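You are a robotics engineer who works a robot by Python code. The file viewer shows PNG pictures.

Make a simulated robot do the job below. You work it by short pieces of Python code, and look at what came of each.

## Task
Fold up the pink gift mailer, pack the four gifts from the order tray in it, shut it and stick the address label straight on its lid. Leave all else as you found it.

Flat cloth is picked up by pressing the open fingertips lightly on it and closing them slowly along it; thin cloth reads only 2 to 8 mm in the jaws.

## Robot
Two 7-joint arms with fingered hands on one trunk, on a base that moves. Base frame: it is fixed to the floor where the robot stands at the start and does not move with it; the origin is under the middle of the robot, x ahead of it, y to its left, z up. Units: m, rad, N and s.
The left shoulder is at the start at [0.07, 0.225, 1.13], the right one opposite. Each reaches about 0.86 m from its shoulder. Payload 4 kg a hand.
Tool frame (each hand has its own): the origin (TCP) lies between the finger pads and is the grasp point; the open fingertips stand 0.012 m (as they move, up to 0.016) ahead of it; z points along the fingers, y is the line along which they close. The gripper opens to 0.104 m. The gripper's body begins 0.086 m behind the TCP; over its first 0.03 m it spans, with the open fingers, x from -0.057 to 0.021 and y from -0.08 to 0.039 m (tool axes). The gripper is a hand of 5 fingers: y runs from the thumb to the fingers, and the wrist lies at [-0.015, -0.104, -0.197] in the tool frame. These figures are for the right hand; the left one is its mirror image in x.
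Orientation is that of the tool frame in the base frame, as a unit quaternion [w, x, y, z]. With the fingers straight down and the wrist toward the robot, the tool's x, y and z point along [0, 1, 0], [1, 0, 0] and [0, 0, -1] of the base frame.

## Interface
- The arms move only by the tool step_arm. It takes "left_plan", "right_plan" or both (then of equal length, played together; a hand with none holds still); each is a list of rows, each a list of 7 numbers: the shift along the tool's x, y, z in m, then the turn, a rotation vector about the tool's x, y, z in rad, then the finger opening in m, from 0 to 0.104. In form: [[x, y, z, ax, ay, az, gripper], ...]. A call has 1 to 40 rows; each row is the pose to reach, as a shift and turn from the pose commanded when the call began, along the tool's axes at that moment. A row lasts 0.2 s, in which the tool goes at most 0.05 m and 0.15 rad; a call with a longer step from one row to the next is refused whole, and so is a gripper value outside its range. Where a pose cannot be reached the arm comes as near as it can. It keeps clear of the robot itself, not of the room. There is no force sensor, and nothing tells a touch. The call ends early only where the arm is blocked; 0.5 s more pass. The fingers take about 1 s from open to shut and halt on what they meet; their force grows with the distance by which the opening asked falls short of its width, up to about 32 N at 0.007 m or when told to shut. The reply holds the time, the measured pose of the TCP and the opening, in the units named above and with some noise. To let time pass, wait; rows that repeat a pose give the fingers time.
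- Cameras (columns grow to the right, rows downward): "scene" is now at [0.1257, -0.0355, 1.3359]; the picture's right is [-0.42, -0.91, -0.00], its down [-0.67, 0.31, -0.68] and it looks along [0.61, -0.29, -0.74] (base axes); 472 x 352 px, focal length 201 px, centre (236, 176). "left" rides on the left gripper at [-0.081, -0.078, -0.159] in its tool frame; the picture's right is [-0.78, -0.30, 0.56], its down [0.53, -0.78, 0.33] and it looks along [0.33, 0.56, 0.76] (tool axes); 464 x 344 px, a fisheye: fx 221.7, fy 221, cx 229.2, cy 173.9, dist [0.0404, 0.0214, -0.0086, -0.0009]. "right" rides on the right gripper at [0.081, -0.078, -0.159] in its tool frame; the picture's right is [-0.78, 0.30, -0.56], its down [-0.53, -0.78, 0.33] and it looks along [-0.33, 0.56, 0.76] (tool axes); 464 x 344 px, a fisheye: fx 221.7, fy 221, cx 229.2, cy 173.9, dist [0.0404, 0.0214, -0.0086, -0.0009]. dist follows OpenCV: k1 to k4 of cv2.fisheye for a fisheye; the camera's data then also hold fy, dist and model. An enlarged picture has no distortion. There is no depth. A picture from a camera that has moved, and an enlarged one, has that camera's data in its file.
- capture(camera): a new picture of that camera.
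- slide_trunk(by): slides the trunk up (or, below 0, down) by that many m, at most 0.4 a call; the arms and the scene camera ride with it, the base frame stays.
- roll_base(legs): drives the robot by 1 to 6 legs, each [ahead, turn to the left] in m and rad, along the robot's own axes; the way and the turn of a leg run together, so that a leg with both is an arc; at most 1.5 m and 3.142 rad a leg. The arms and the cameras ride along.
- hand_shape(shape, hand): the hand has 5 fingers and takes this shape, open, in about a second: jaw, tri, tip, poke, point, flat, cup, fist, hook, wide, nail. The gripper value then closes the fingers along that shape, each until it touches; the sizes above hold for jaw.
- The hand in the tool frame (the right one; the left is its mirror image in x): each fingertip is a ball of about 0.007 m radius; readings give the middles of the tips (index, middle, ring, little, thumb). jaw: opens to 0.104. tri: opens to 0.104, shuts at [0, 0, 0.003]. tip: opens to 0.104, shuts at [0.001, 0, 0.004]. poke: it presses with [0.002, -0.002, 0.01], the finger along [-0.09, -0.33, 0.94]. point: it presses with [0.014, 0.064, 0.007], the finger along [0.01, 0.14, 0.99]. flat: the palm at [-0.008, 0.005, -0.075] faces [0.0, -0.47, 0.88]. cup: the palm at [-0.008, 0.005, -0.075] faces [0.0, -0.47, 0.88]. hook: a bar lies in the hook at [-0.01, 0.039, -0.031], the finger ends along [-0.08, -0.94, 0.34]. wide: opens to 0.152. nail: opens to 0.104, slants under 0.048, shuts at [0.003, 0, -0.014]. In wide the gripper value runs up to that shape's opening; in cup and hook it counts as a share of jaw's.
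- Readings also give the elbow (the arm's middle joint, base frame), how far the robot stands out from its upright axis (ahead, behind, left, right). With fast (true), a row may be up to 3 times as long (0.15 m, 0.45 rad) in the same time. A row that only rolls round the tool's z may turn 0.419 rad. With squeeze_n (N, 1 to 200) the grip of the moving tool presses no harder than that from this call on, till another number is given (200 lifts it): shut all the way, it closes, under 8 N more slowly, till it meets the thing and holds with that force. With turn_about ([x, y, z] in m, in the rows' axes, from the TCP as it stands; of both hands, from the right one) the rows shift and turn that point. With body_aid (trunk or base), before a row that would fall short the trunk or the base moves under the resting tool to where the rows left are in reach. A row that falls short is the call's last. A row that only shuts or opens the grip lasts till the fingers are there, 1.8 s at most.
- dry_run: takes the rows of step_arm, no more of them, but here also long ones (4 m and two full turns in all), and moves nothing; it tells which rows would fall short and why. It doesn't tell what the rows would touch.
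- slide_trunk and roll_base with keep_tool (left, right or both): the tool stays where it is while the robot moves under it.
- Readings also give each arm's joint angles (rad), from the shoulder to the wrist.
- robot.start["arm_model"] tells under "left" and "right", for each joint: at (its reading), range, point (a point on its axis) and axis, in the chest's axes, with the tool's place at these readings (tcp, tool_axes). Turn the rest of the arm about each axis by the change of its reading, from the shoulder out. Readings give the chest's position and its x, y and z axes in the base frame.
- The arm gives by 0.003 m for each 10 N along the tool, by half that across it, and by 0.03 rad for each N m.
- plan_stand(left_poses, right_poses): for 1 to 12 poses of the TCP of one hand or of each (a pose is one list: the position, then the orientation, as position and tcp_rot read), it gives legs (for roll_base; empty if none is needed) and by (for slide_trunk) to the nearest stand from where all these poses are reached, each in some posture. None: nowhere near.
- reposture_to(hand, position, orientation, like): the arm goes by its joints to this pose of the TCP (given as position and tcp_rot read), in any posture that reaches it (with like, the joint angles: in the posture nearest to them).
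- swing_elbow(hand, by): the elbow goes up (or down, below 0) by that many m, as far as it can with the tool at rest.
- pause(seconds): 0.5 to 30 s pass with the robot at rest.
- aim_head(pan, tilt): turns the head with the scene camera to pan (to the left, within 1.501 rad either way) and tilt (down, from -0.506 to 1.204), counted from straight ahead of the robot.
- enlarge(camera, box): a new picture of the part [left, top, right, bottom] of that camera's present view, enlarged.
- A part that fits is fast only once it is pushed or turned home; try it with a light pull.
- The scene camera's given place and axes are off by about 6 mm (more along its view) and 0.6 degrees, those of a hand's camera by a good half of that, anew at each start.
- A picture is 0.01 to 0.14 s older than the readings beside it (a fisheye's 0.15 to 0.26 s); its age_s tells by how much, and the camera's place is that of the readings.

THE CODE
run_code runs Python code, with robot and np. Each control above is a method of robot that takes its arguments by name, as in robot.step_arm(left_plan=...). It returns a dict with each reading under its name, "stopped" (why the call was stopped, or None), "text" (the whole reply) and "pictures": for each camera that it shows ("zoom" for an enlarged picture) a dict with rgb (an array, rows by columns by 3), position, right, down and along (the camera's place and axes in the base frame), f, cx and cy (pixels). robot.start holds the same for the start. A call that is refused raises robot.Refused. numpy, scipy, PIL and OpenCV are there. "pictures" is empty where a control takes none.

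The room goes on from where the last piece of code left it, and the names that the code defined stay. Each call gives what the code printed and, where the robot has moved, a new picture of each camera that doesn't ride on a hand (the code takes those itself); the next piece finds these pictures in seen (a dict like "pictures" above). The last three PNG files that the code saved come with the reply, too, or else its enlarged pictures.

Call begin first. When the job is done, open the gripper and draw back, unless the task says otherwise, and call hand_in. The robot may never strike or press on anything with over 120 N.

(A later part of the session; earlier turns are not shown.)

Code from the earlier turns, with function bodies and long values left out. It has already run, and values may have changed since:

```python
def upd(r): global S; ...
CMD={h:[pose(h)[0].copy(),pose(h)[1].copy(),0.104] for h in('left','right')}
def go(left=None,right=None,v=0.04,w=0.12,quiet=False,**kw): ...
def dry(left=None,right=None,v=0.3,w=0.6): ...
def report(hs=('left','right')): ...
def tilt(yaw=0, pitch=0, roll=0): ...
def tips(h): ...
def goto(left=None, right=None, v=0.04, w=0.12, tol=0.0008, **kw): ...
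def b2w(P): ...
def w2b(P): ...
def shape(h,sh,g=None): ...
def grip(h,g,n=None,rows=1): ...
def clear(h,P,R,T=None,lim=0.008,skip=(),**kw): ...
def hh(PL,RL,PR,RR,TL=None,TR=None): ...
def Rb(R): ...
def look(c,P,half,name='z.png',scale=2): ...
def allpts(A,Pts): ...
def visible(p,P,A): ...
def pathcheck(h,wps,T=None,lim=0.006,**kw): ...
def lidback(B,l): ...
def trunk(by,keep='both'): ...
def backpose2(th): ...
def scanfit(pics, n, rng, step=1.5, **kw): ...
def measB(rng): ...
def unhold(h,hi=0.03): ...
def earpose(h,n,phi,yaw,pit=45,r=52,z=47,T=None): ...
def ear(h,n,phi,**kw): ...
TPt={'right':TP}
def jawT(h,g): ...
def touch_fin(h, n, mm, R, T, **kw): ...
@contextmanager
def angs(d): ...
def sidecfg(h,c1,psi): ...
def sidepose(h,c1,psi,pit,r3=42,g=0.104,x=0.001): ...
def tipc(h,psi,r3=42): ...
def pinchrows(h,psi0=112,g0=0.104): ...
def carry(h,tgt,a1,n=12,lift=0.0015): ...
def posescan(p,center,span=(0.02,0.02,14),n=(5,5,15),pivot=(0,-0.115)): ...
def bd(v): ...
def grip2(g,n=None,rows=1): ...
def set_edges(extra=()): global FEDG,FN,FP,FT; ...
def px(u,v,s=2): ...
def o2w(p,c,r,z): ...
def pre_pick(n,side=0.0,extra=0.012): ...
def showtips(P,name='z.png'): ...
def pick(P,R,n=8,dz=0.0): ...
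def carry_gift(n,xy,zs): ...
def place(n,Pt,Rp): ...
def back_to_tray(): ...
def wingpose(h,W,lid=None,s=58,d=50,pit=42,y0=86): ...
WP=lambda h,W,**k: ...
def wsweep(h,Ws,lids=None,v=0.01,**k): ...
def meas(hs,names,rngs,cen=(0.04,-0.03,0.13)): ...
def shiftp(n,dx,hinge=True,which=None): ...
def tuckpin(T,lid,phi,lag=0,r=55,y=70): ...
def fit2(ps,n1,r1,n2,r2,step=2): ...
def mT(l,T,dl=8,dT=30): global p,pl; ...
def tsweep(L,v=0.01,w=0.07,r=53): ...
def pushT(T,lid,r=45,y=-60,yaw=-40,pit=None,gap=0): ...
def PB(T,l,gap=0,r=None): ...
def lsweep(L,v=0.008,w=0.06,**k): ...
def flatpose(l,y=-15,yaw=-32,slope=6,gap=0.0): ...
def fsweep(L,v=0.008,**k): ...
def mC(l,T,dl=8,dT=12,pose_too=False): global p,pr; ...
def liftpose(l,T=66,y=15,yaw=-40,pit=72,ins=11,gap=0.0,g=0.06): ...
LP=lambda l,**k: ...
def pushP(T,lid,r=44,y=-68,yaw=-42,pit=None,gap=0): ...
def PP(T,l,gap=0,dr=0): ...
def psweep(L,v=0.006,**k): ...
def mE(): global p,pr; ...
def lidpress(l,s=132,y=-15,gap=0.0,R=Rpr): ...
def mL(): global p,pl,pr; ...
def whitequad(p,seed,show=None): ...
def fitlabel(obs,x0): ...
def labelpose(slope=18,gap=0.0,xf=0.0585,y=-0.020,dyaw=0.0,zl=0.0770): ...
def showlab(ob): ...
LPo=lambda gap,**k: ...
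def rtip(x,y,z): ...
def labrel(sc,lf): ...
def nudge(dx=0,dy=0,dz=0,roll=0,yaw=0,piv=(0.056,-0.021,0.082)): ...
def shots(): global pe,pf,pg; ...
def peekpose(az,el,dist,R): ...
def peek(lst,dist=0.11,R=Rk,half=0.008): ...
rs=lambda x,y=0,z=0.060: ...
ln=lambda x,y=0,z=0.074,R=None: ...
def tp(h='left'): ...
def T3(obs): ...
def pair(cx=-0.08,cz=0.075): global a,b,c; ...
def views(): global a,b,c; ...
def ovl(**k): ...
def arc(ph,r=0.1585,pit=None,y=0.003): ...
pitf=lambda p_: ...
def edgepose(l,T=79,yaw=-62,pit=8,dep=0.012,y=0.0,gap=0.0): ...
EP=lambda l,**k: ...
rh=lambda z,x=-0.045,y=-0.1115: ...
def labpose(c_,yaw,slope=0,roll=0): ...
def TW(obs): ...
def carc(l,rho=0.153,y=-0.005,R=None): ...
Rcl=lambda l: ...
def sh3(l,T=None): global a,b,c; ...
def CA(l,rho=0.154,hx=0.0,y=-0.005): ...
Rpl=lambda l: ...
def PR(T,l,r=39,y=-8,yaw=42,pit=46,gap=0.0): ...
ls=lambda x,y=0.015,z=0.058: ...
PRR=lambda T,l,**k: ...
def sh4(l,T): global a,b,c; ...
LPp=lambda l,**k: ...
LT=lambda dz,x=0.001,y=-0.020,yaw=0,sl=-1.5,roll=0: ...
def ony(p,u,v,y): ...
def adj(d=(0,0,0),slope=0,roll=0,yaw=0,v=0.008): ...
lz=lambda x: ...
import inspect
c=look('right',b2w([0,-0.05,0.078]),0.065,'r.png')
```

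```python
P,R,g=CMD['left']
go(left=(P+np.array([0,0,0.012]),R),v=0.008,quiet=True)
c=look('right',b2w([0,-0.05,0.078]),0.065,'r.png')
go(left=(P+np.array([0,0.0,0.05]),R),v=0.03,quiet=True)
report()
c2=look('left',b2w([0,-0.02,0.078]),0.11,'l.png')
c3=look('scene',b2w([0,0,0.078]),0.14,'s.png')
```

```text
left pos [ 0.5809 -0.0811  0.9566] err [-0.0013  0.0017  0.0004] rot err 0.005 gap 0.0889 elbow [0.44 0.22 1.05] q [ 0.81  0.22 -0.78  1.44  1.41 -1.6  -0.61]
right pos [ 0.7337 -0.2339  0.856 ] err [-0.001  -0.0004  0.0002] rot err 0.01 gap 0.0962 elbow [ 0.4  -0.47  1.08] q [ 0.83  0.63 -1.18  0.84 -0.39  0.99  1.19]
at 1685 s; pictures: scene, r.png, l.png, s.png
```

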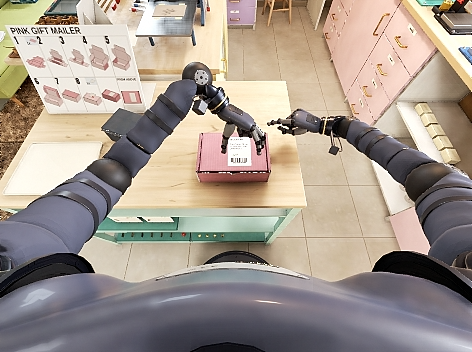

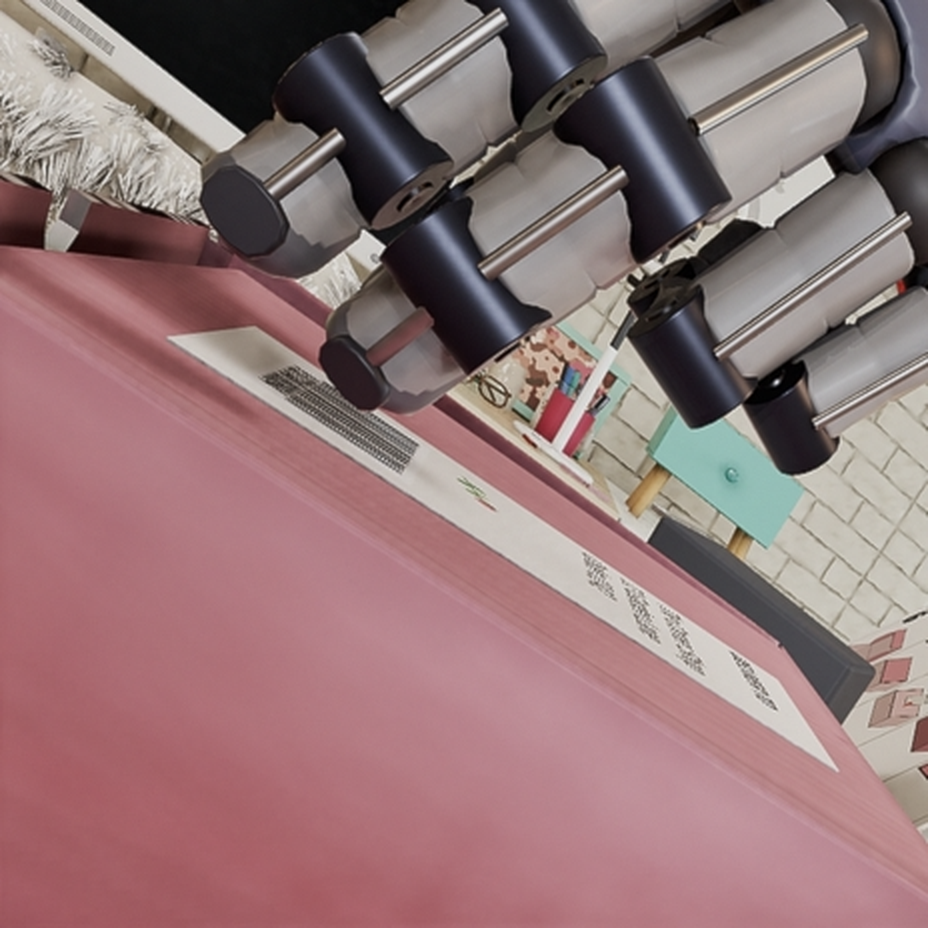

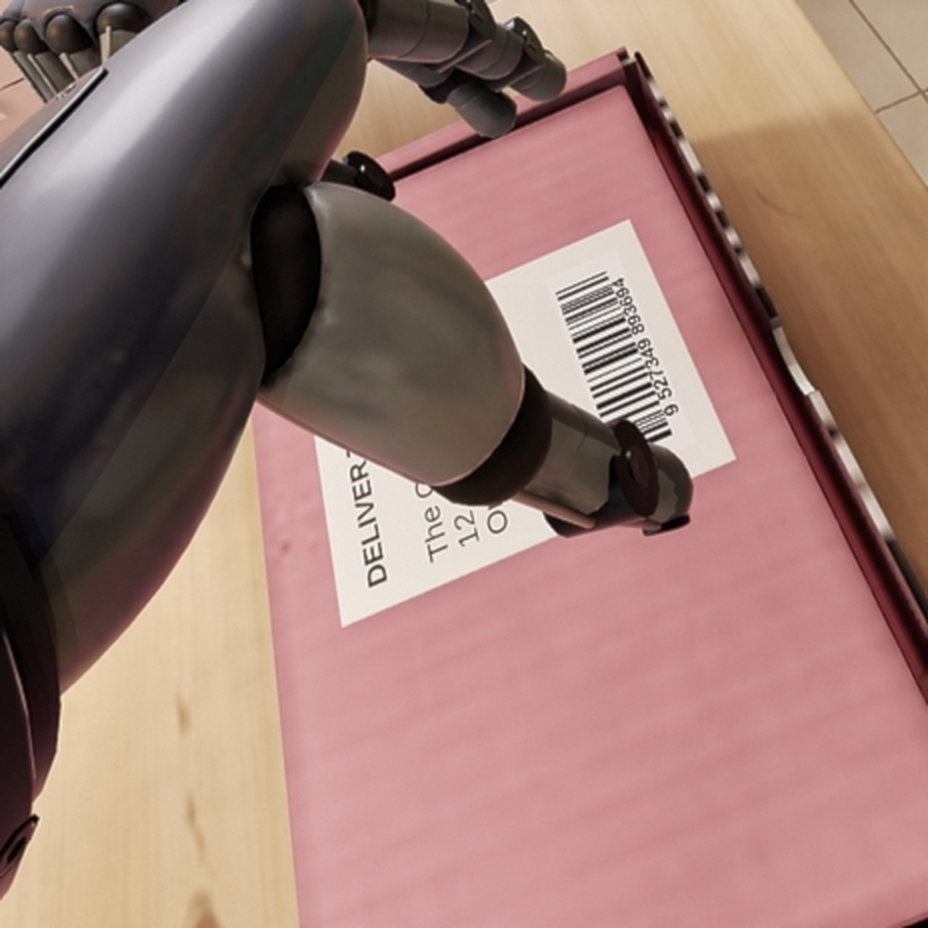

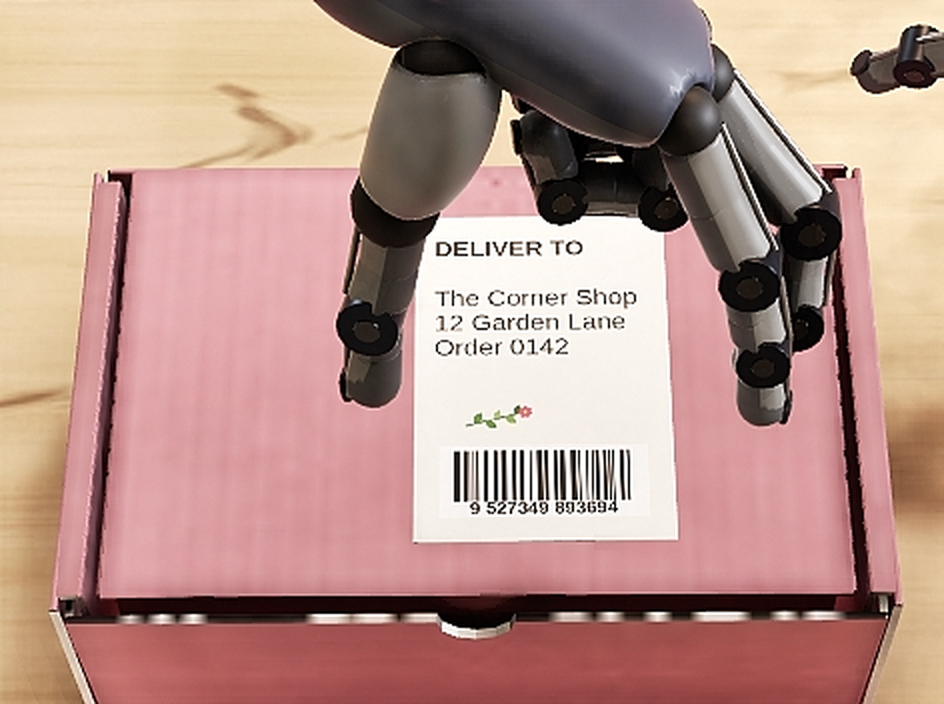

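```python
r=robot.enlarge(camera='scene',box=[95,65,155,115])
from PIL import Image
Image.fromarray(r['pictures']['zoom']['rgb']).resize((960,800),Image.LANCZOS).save('p.png')
r=robot.enlarge(camera='scene',box=[5,20,155,120])
im=Image.fromarray(r['pictures']['zoom']['rgb']); im.resize((im.width*2,im.height*2),Image.LANCZOS).save('p2.png')
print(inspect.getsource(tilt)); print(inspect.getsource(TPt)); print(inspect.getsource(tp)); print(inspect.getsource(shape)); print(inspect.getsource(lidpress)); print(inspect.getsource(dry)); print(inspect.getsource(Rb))
```

```text
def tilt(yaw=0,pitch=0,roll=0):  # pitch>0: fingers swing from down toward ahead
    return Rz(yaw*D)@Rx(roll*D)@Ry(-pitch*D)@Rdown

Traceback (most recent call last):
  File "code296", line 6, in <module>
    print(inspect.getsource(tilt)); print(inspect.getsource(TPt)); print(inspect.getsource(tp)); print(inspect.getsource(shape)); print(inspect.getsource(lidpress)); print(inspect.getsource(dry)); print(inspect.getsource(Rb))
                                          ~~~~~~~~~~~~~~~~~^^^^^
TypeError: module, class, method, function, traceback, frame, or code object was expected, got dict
at 1685 s; pictures: p.png, p2.png
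```

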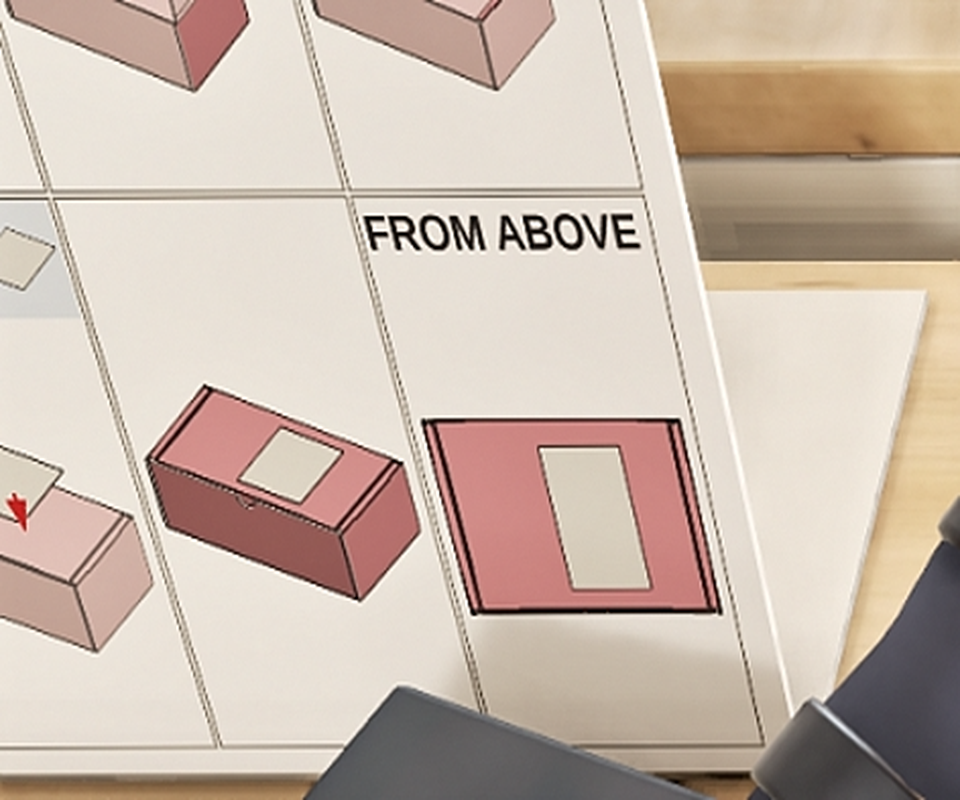

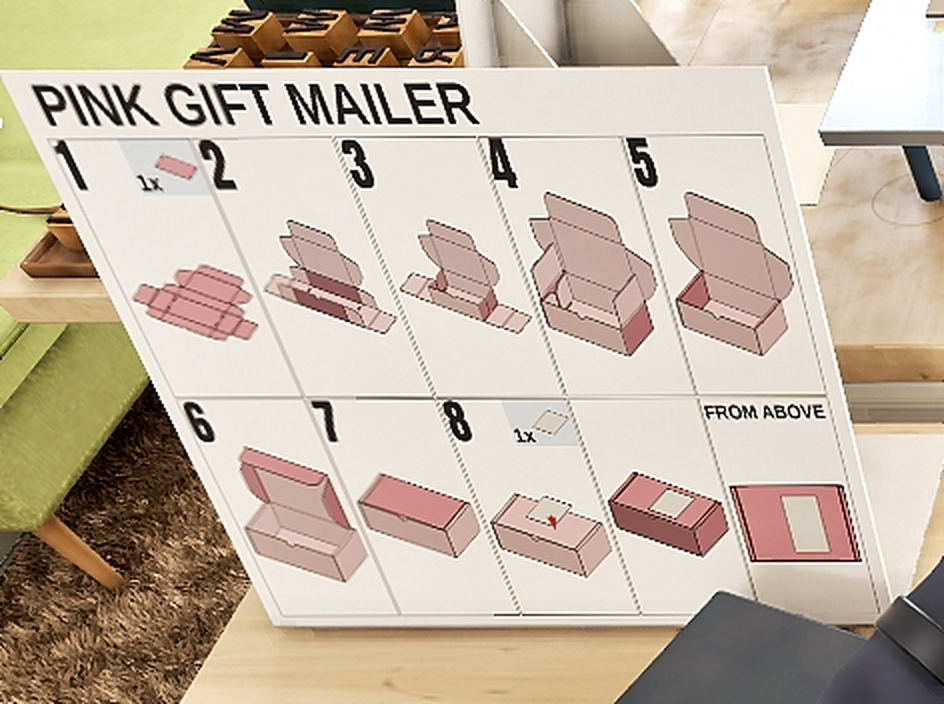

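```python
P,R,g=CMD['left']
go(left=(P+np.array([0,0,0.03]),R),v=0.04,quiet=True)
shape('left','point',0.0)
grip('left',0.0,n=200)
RP=Rb(tilt(-70,18))
def fp(x,y,h,R=None,hand='left'):
    R=RP if R is None else R
    ball=b2w(np.array([x,y,lz(x)+0.8+7+h])/1000)
    return ball-R@TPt[hand][0],R
for xy in [(0,-20),(-40,2),(-40,-42),(40,2),(40,-42)]:
    p=fp(*xy,0)
    print(xy,clear('left',*p,T=TPt['left'],lim=0.02),hh(*p,CMD['right'][0],CMD['right'][1],TPt['left'],TPt['right']))
r=dry(left=[fp(0,-20,40),fp(0,-20,0),fp(-40,2,0),fp(-40,-42,0),fp(40,-42,0),fp(40,2,0)])
```

```text
left point [[-0.0137, 0.066, -0.0022], [0.0102, -0.0069, -0.0548], [0.025, -0.0091, -0.0588], [0.0381, -0.0099, -0.0632], [-0.0176, 0.0329, -0.0254]] 0.0001
left gap 0.0001 [[-0.0135, 0.0624, 0.0003], [0.0103, -0.0076, -0.0567], [0.0258, -0.0105, -0.0627], [0.0377, -0.0097, -0.0654], [-0.0181, 0.0311, -0.0266]]
(0, -20) [('lid', 'index_tip', 1)] ('index_tip', 'index_tip', 142)
(-40, 2) [('F', 'thumb1', 17), ('lid', 'index_tip', 1), ('T', 'thumb2', 17)] ('index_tip', 'index_tip', 187)
(-40, -42) [('F', 'thumb1', 17), ('lid', 'index_tip', 1), ('T', 'thumb2', 17)] ('index_tip', 'index_tip', 162)
(40, 2) [('B', 'ring1', 19), ('lid', 'index_tip', 1)] ('index_tip', 'index_tip', 134)
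(40, -42) [('B', 'ring1', 19), ('lid', 'index_tip', 1)] ('index_tip', 'index_tip', 99)
every row is in reach
left fingertips at the last pose, as now bent (base frame): [[0.609, -0.267, 0.905], [0.632, -0.183, 0.938], [0.647, -0.178, 0.942], [0.659, -0.177, 0.946], [0.605, -0.229, 0.921]]
at 1687 s; pictures: scene
```

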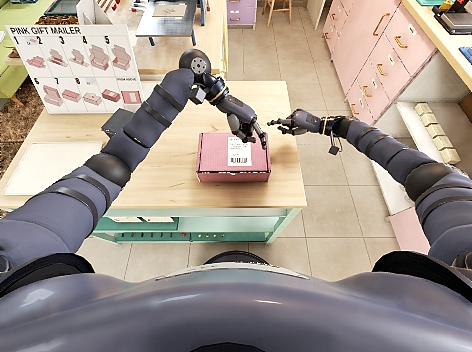

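```python
RP=Rb(tilt(-70,12))
go(left=[fp(0,-20,50)],v=0.05,w=0.2,quiet=True)
goto(left=[fp(0,-20,6)],v=0.03)
tp('left')
c=look('right',b2w([0,-0.05,0.078]),0.065,'r.png')
```

```text
Traceback (most recent call last):
  File "code299", line 2, in <module>
    go(left=[fp(0,-20,50)],v=0.05,w=0.2,quiet=True)
    ~~^^^^^^^^^^^^^^^^^^^^^^^^^^^^^^^^^^^^^^^^^^^^^
  File "code4", line 48, in go
    return play(build(left,right,v,w),quiet,**kw)
  File "code31", line 12, in play
    r=upd(robot.step_arm(**args,**kw)); nt=notes(r['text'])
          ~~~~~~~~~~~~~~^^^^^^^^^^^^^
Refused: row 1 steps farther than a row can; nothing moved
at 1687 s; pictures: scene
```

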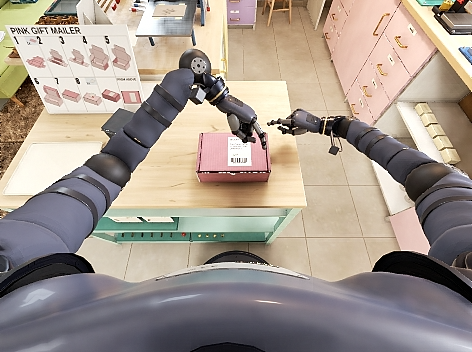

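```python
go(left=[fp(0,-20,50)],v=0.02,w=0.08,quiet=True)
goto(left=[fp(0,-20,8)],v=0.01)
tp('left')
c=look('right',b2w([0,-0.05,0.078]),0.065,'r.png')
```

```text
left pos [ 0.6163 -0.0144  0.8991] err [ 0.0003  0.0005 -0.0002] rot err 0.002 gap 0.0001 elbow [0.33 0.31 1.01] q [ 0.45  0.48 -0.63  1.78  1.12 -1.1  -0.59]
left cmd [ -0.  -20.   90.2] meas [  0.7 -18.9  89.2] tip [-0.0135  0.0624  0.0003]
at 1691 s; pictures: scene, r.png
```

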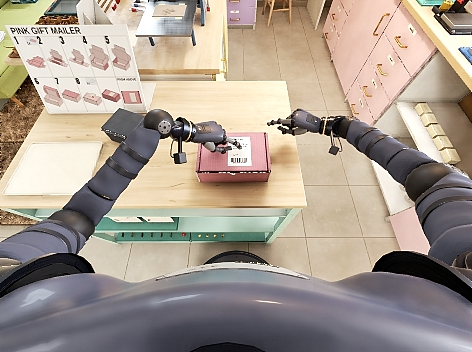

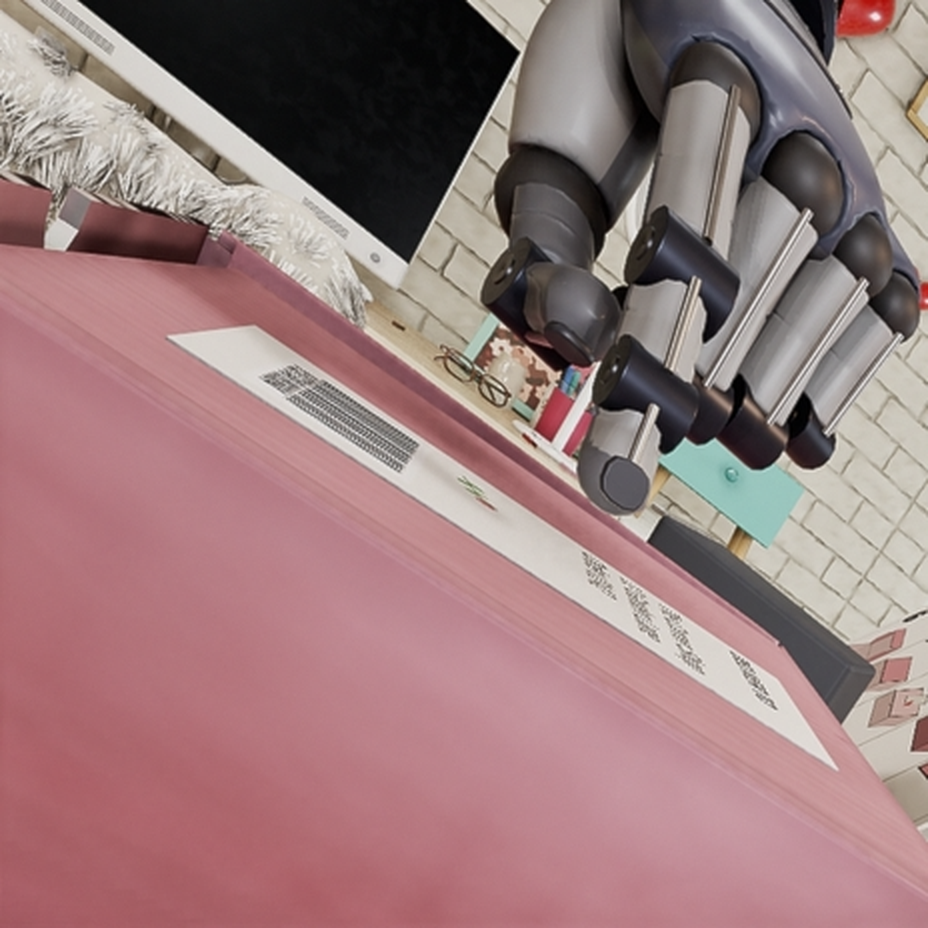

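```python
print(ony(c,612,480,-20))
ims=[]
for h in (3,0,-2,-4):
    go(left=[fp(0,-20,h)],v=0.001,quiet=True); upd(robot.pause(seconds=0.5))
    tp('left')
    cc=look('right',b2w([0,-0.02,0.082]),0.03,'t.png',scale=1); ims.append(cc['rgb'])
Image.fromarray(np.vstack([np.hstack(ims[:2]),np.hstack(ims[2:])])).save('t.png')
```

```text
[  2.  -20.   93.3]
left cmd [ -0.  -20.   85.2] meas [  0.4 -17.6  84. ] tip [-0.0135  0.0624  0.0003]
left cmd [ -0.  -20.   82.2] meas [  0.3 -17.7  81.6] tip [-0.0135  0.0624  0.0003]
left cmd [ -0.  -20.   80.2] meas [  2.4 -17.7  80. ] tip [-0.0123  0.0625 -0.0001]
left cmd [ -0.  -20.   78.2] meas [ -0.2 -17.8  79.3] tip [-0.0134  0.0637 -0.0001]
at 1697 s; pictures: scene, t.png
```

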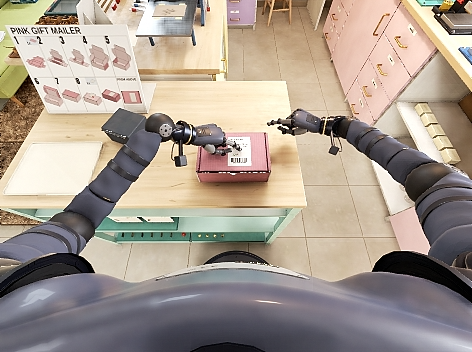

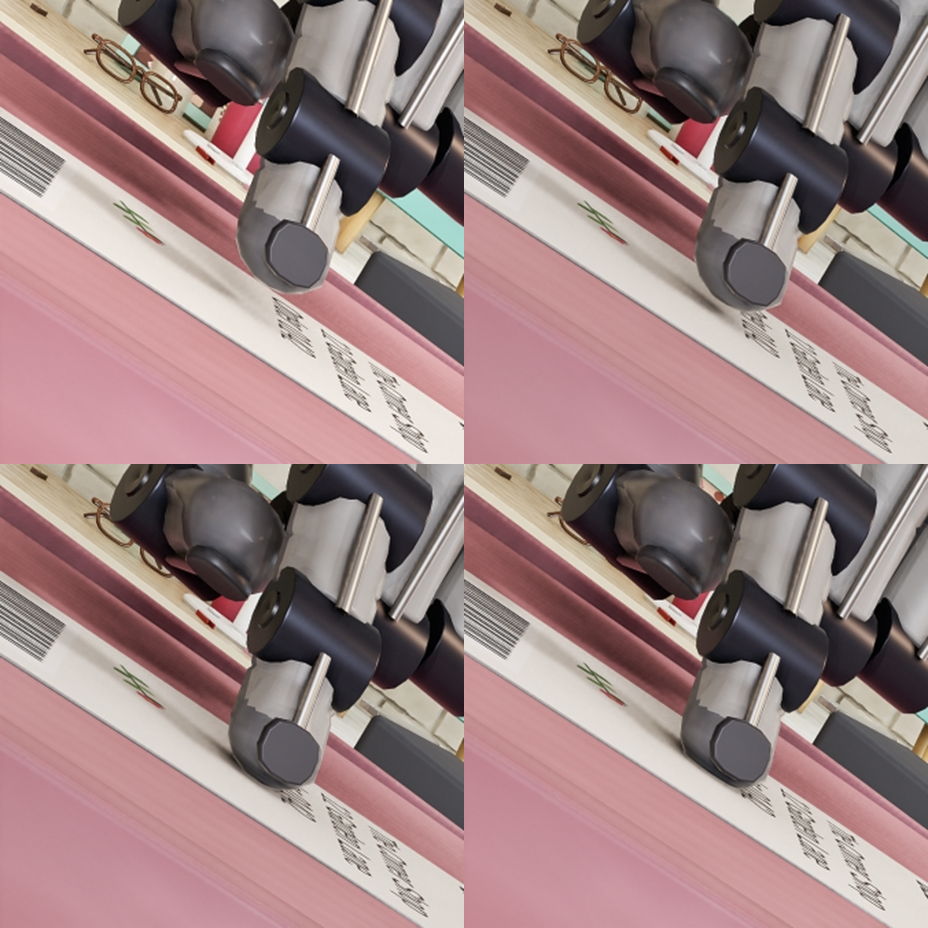

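```python
ims=[]
for h in (-6,-8):
    go(left=[fp(0,-20,h)],v=0.0007,quiet=True); upd(robot.pause(seconds=1.0))
    tp('left')
    cc=look('right',b2w([0,-0.05,0.078]),0.075,'t.png',scale=1); ims.append(cc['rgb'])
Image.fromarray(np.hstack(ims)).save('t.png')
c3=look('scene',b2w([0,0,0.078]),0.14,'s.png')
```

```text
left cmd [ -0.  -20.   76.2] meas [ -1.  -19.5  77.6] tip [-0.0148  0.0629  0.0003]
left cmd [ -0.  -20.   74.2] meas [ -0.9 -19.5  77.3] tip [-0.0148  0.0629  0.0003]
at 1701 s; pictures: scene, t.png, s.png
```

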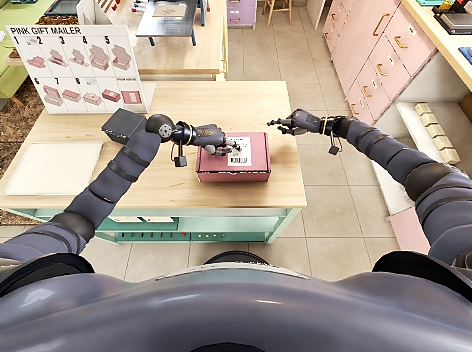

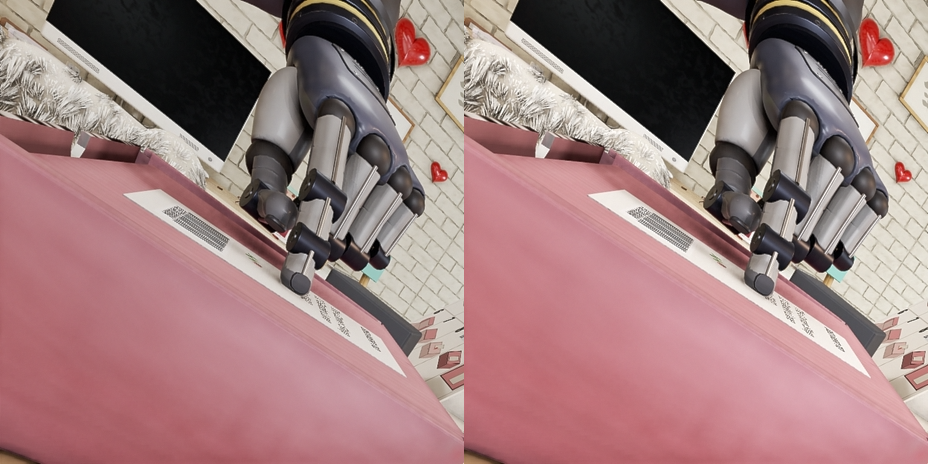

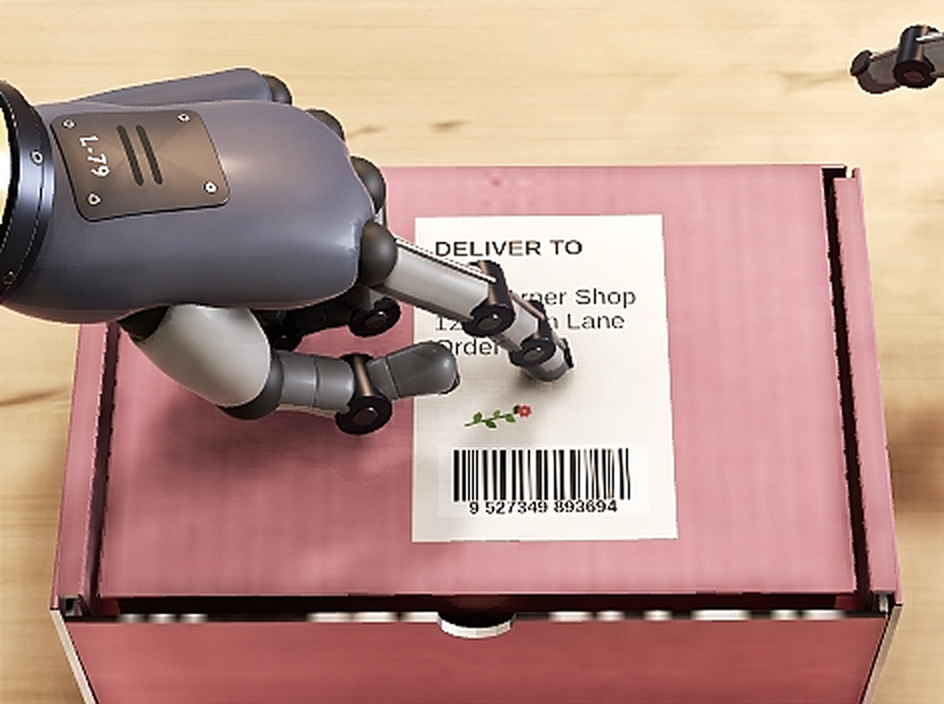

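```python
go(left=[fp(0,-20,-11)],v=0.0007,quiet=True); upd(robot.pause(seconds=2.0))
tp('left')
c=look('right',b2w([0,-0.05,0.078]),0.075,'r1.png',scale=1)
go(left=[fp(0,-20,-1)],v=0.001,quiet=True)
go(left=[fp(0,-20,10)],v=0.004,quiet=True)
tp('left')
c2=look('right',b2w([0,-0.05,0.078]),0.075,'r2.png',scale=1)
Image.fromarray(np.hstack([c['rgb'],c2['rgb']])).save('t.png')
c3=look('scene',b2w([0,0,0.078]),0.14,'s.png')
```

```text
left cmd [ -0.  -20.   71.2] meas [ -0.3 -18.8  77.8] tip [-0.014   0.0633 -0.0003]
left cmd [ -0.  -20.   92.2] meas [ -1.1 -19.2  90.3] tip [-0.014   0.0624  0.0006]
at 1707 s; pictures: scene, r2.png, t.png, s.png
```

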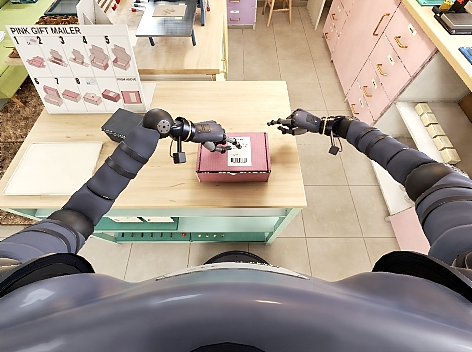

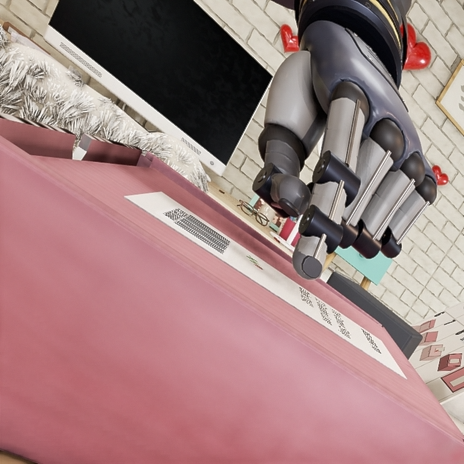

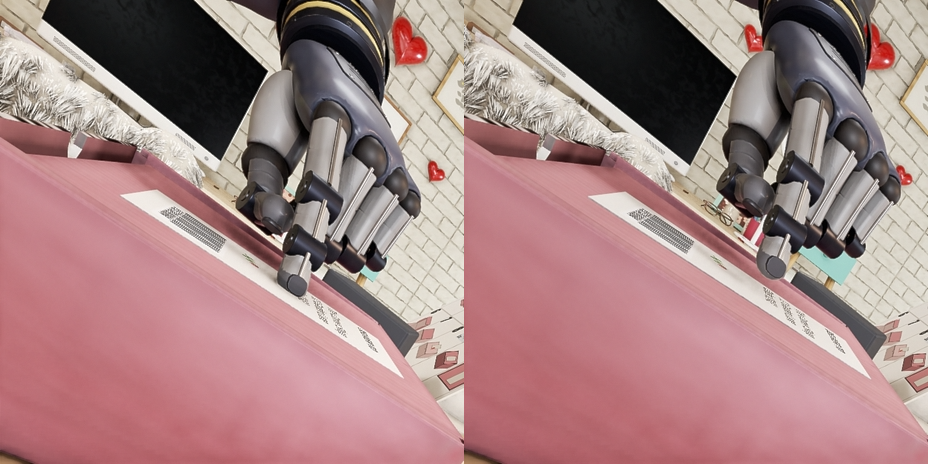

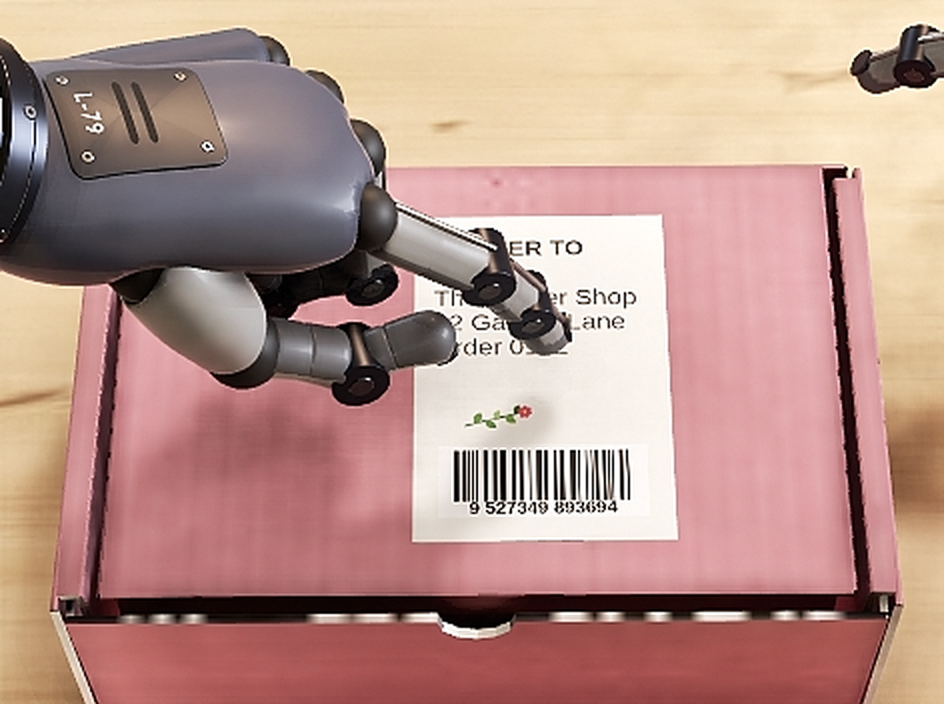

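```python
def dab(x,y,h=-9.5,hold=1.5):
    go(left=[fp(x,y,10)],v=0.012,quiet=True)
    go(left=[fp(x,y,0)],v=0.003,quiet=True)
    go(left=[fp(x,y,h)],v=0.0008,quiet=True); upd(robot.pause(seconds=hold))
    tp('left')
    cc=look('right',b2w([0,-0.05,0.078]),0.075,'',scale=1)
    go(left=[fp(x,y,-1)],v=0.0012,quiet=True)
    go(left=[fp(x,y,10)],v=0.004,quiet=True)
    return cc['rgb']
ims=[dab(42,4),dab(42,-44)]
Image.fromarray(np.hstack(ims)).save('t.png')
c3=look('scene',b2w([0,0,0.078]),0.14,'s.png')
```

```text
left cmd [42.   4.  73.8] meas [42.6  5.2 78.6] tip [-0.0139  0.0629 -0.0011]
left cmd [ 42.  -44.   73.8] meas [ 40.6 -43.8  78.9] tip [-0.0143  0.0629 -0.0002]
at 1727 s; pictures: scene, t.png, s.png
```

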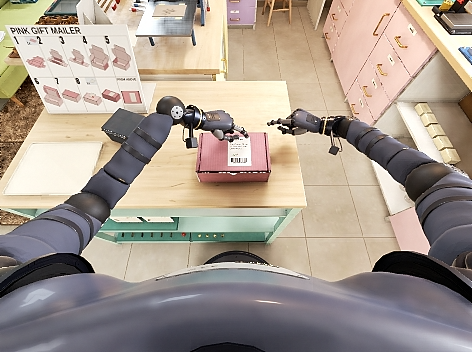

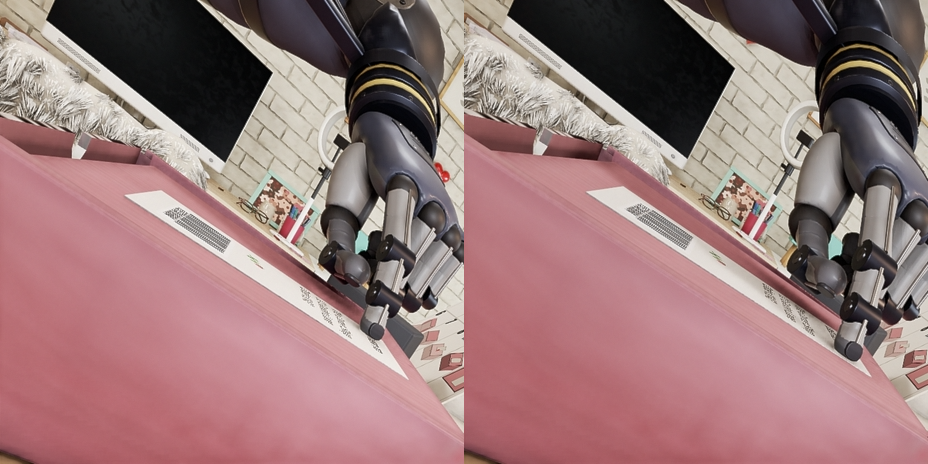

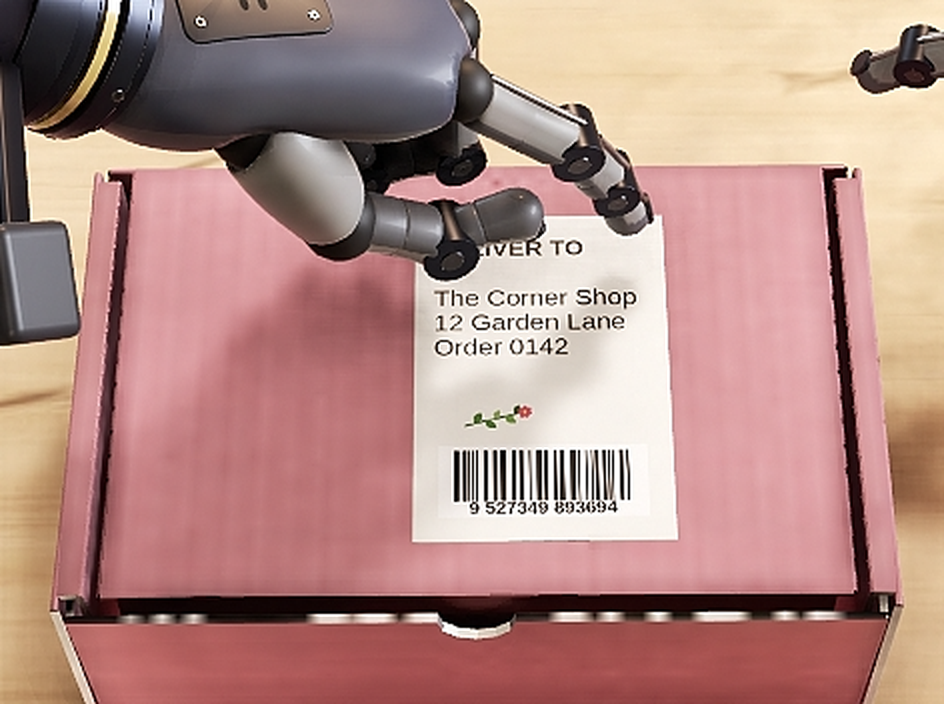

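```python
ims=[dab(0,-44),dab(-42,-44),dab(-42,4),dab(0,4)]
Image.fromarray(np.vstack([np.hstack(ims[:2]),np.hstack(ims[2:])])).save('t.png')
c3=look('scene',b2w([0,0,0.078]),0.14,'s.png')
```

```text
left cmd [  0.  -44.   72.7] meas [  0.4 -42.9  78.8] tip [-0.014   0.0626  0.0002]
left cmd [-42.  -44.   71.6] meas [-42.9 -43.4  76.2] tip [-0.0141  0.0625 -0.0003]
left cmd [-42.    4.   71.6] meas [-43.3   5.9  75.8] tip [-0.0137  0.0622  0.0001]
left cmd [-0.   4.  72.7] meas [-0.3  5.1 77.1] tip [-0.0141  0.0627  0.0005]
at 1765 s; pictures: scene, t.png, s.png
```

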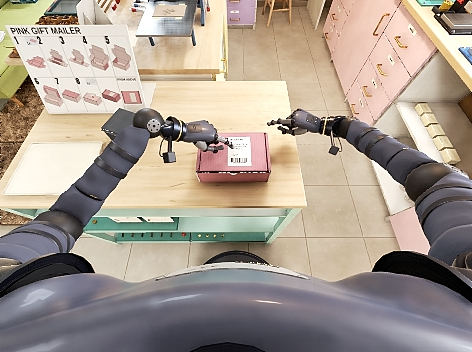

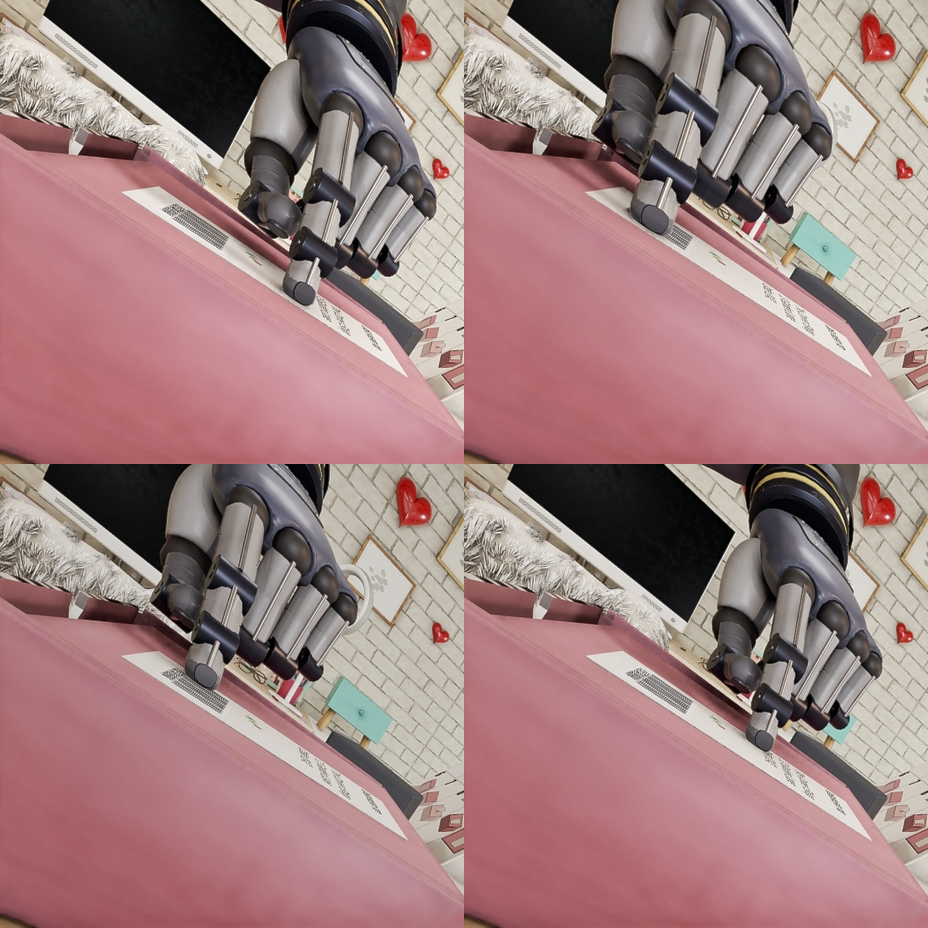

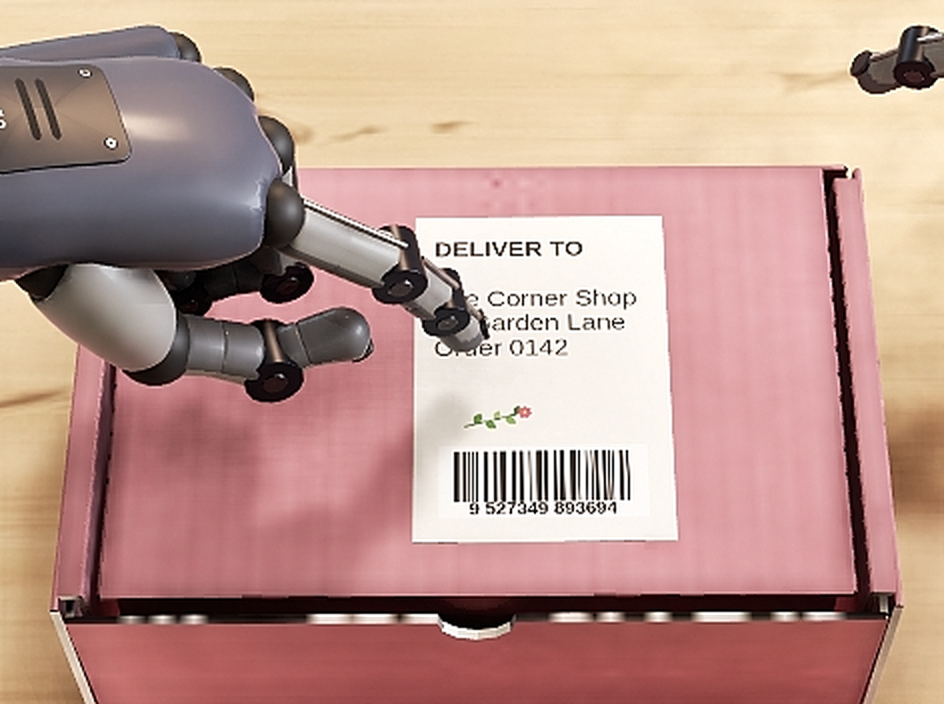

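```python
a=look('scene',b2w([0,0,0.078]),0.14,'',scale=1)
go(left=[fp(0,-22,10)],v=0.012,quiet=True)
go(left=[fp(0,-22,0)],v=0.003,quiet=True)
go(left=[fp(0,-22,-4.5)],v=0.0008,quiet=True)
b=look('scene',b2w([0,0,0.078]),0.14,'',scale=1); tp('left')
go(left=[fp(0,-10,-4.5)],v=0.001,quiet=True); upd(robot.pause(seconds=0.5))
c_=look('scene',b2w([0,0,0.078]),0.14,'',scale=1); tp('left')
go(left=[fp(0,-10,0)],v=0.001,quiet=True)
go(left=[fp(0,-10,10)],v=0.004,quiet=True)
d_=look('scene',b2w([0,0,0.078]),0.14,'',scale=1)
Image.fromarray(np.vstack([np.hstack([a['rgb'],b['rgb']]),np.hstack([c_['rgb'],d_['rgb']])])).save('t.png')
c3=look('scene',b2w([0,0,0.078]),0.14,'s.png')
```

```text
left cmd [  0.  -22.   77.7] meas [ -0.7 -20.7  78.8] tip [-0.0139  0.0628  0.0006]
left cmd [  0.  -10.   77.7] meas [-2.5 -7.3 79. ] tip [-0.0142  0.0607 -0.0002]
at 1774 s; pictures: scene, t.png, s.png
```

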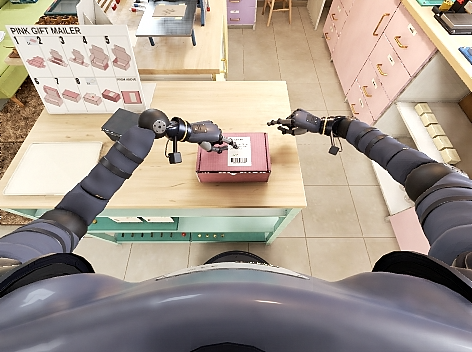

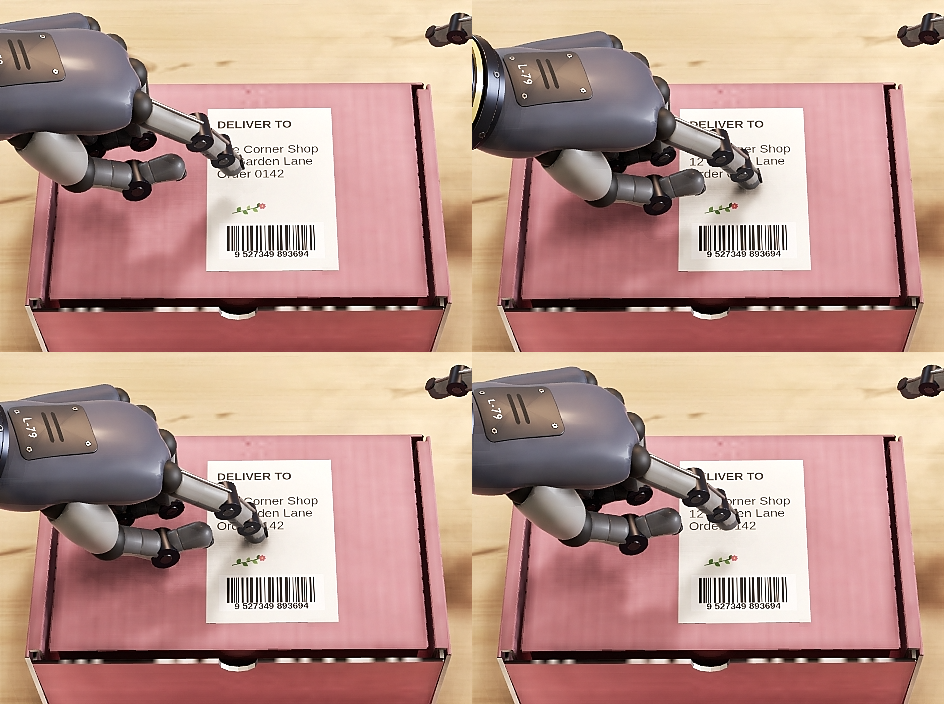

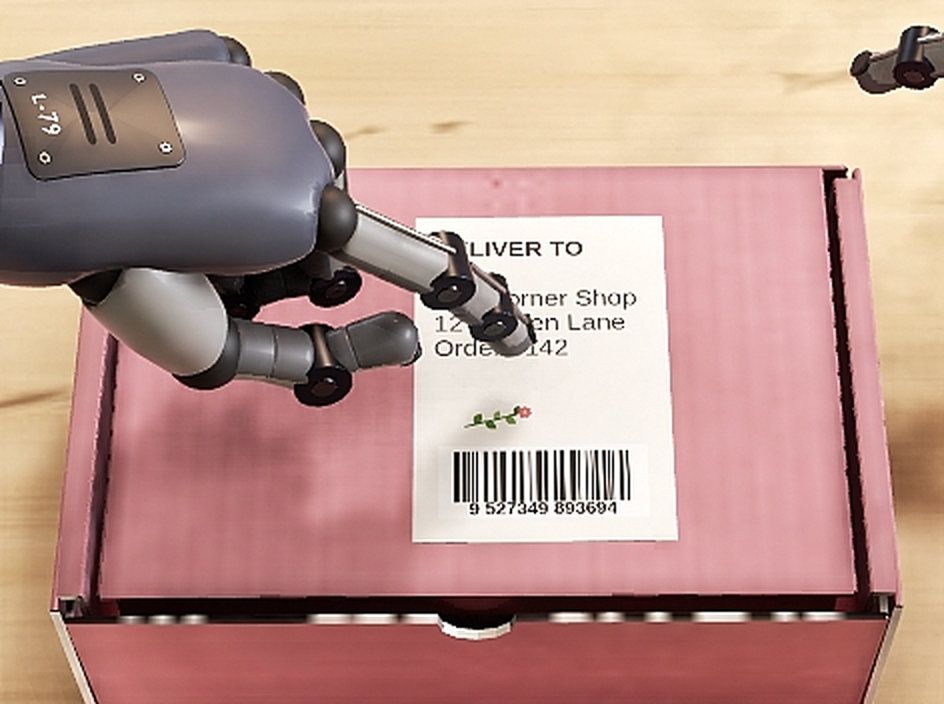

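```python
a=look('scene',b2w([0,0,0.078]),0.14,'',scale=1)
go(left=[fp(0,-30,10)],v=0.012,quiet=True)
go(left=[fp(0,-30,0)],v=0.003,quiet=True)
go(left=[fp(0,-30,-6.5)],v=0.0008,quiet=True)
b=look('scene',b2w([0,0,0.078]),0.14,'',scale=1); tp('left')
go(left=[fp(0,-16,-6.5)],v=0.001,quiet=True); upd(robot.pause(seconds=0.5))
c_=look('scene',b2w([0,0,0.078]),0.14,'',scale=1); tp('left')
go(left=[fp(0,-16,0)],v=0.001,quiet=True)
go(left=[fp(0,-16,10)],v=0.004,quiet=True)
d_=look('scene',b2w([0,0,0.078]),0.14,'',scale=1)
Image.fromarray(np.vstack([np.hstack([a['rgb'],b['rgb']]),np.hstack([c_['rgb'],d_['rgb']])])).save('t.png')
c3=look('scene',b2w([0,0,0.078]),0.14,'s.png')
```

```text
left cmd [  0.  -30.   75.7] meas [ -0.  -27.8  78.1] tip [-0.0138  0.0627 -0.0003]
left cmd [ -0.  -16.   75.7] meas [  0.1 -14.9  77.9] tip [-0.0138  0.0627 -0.0003]
at 1785 s; pictures: scene, t.png, s.png
```

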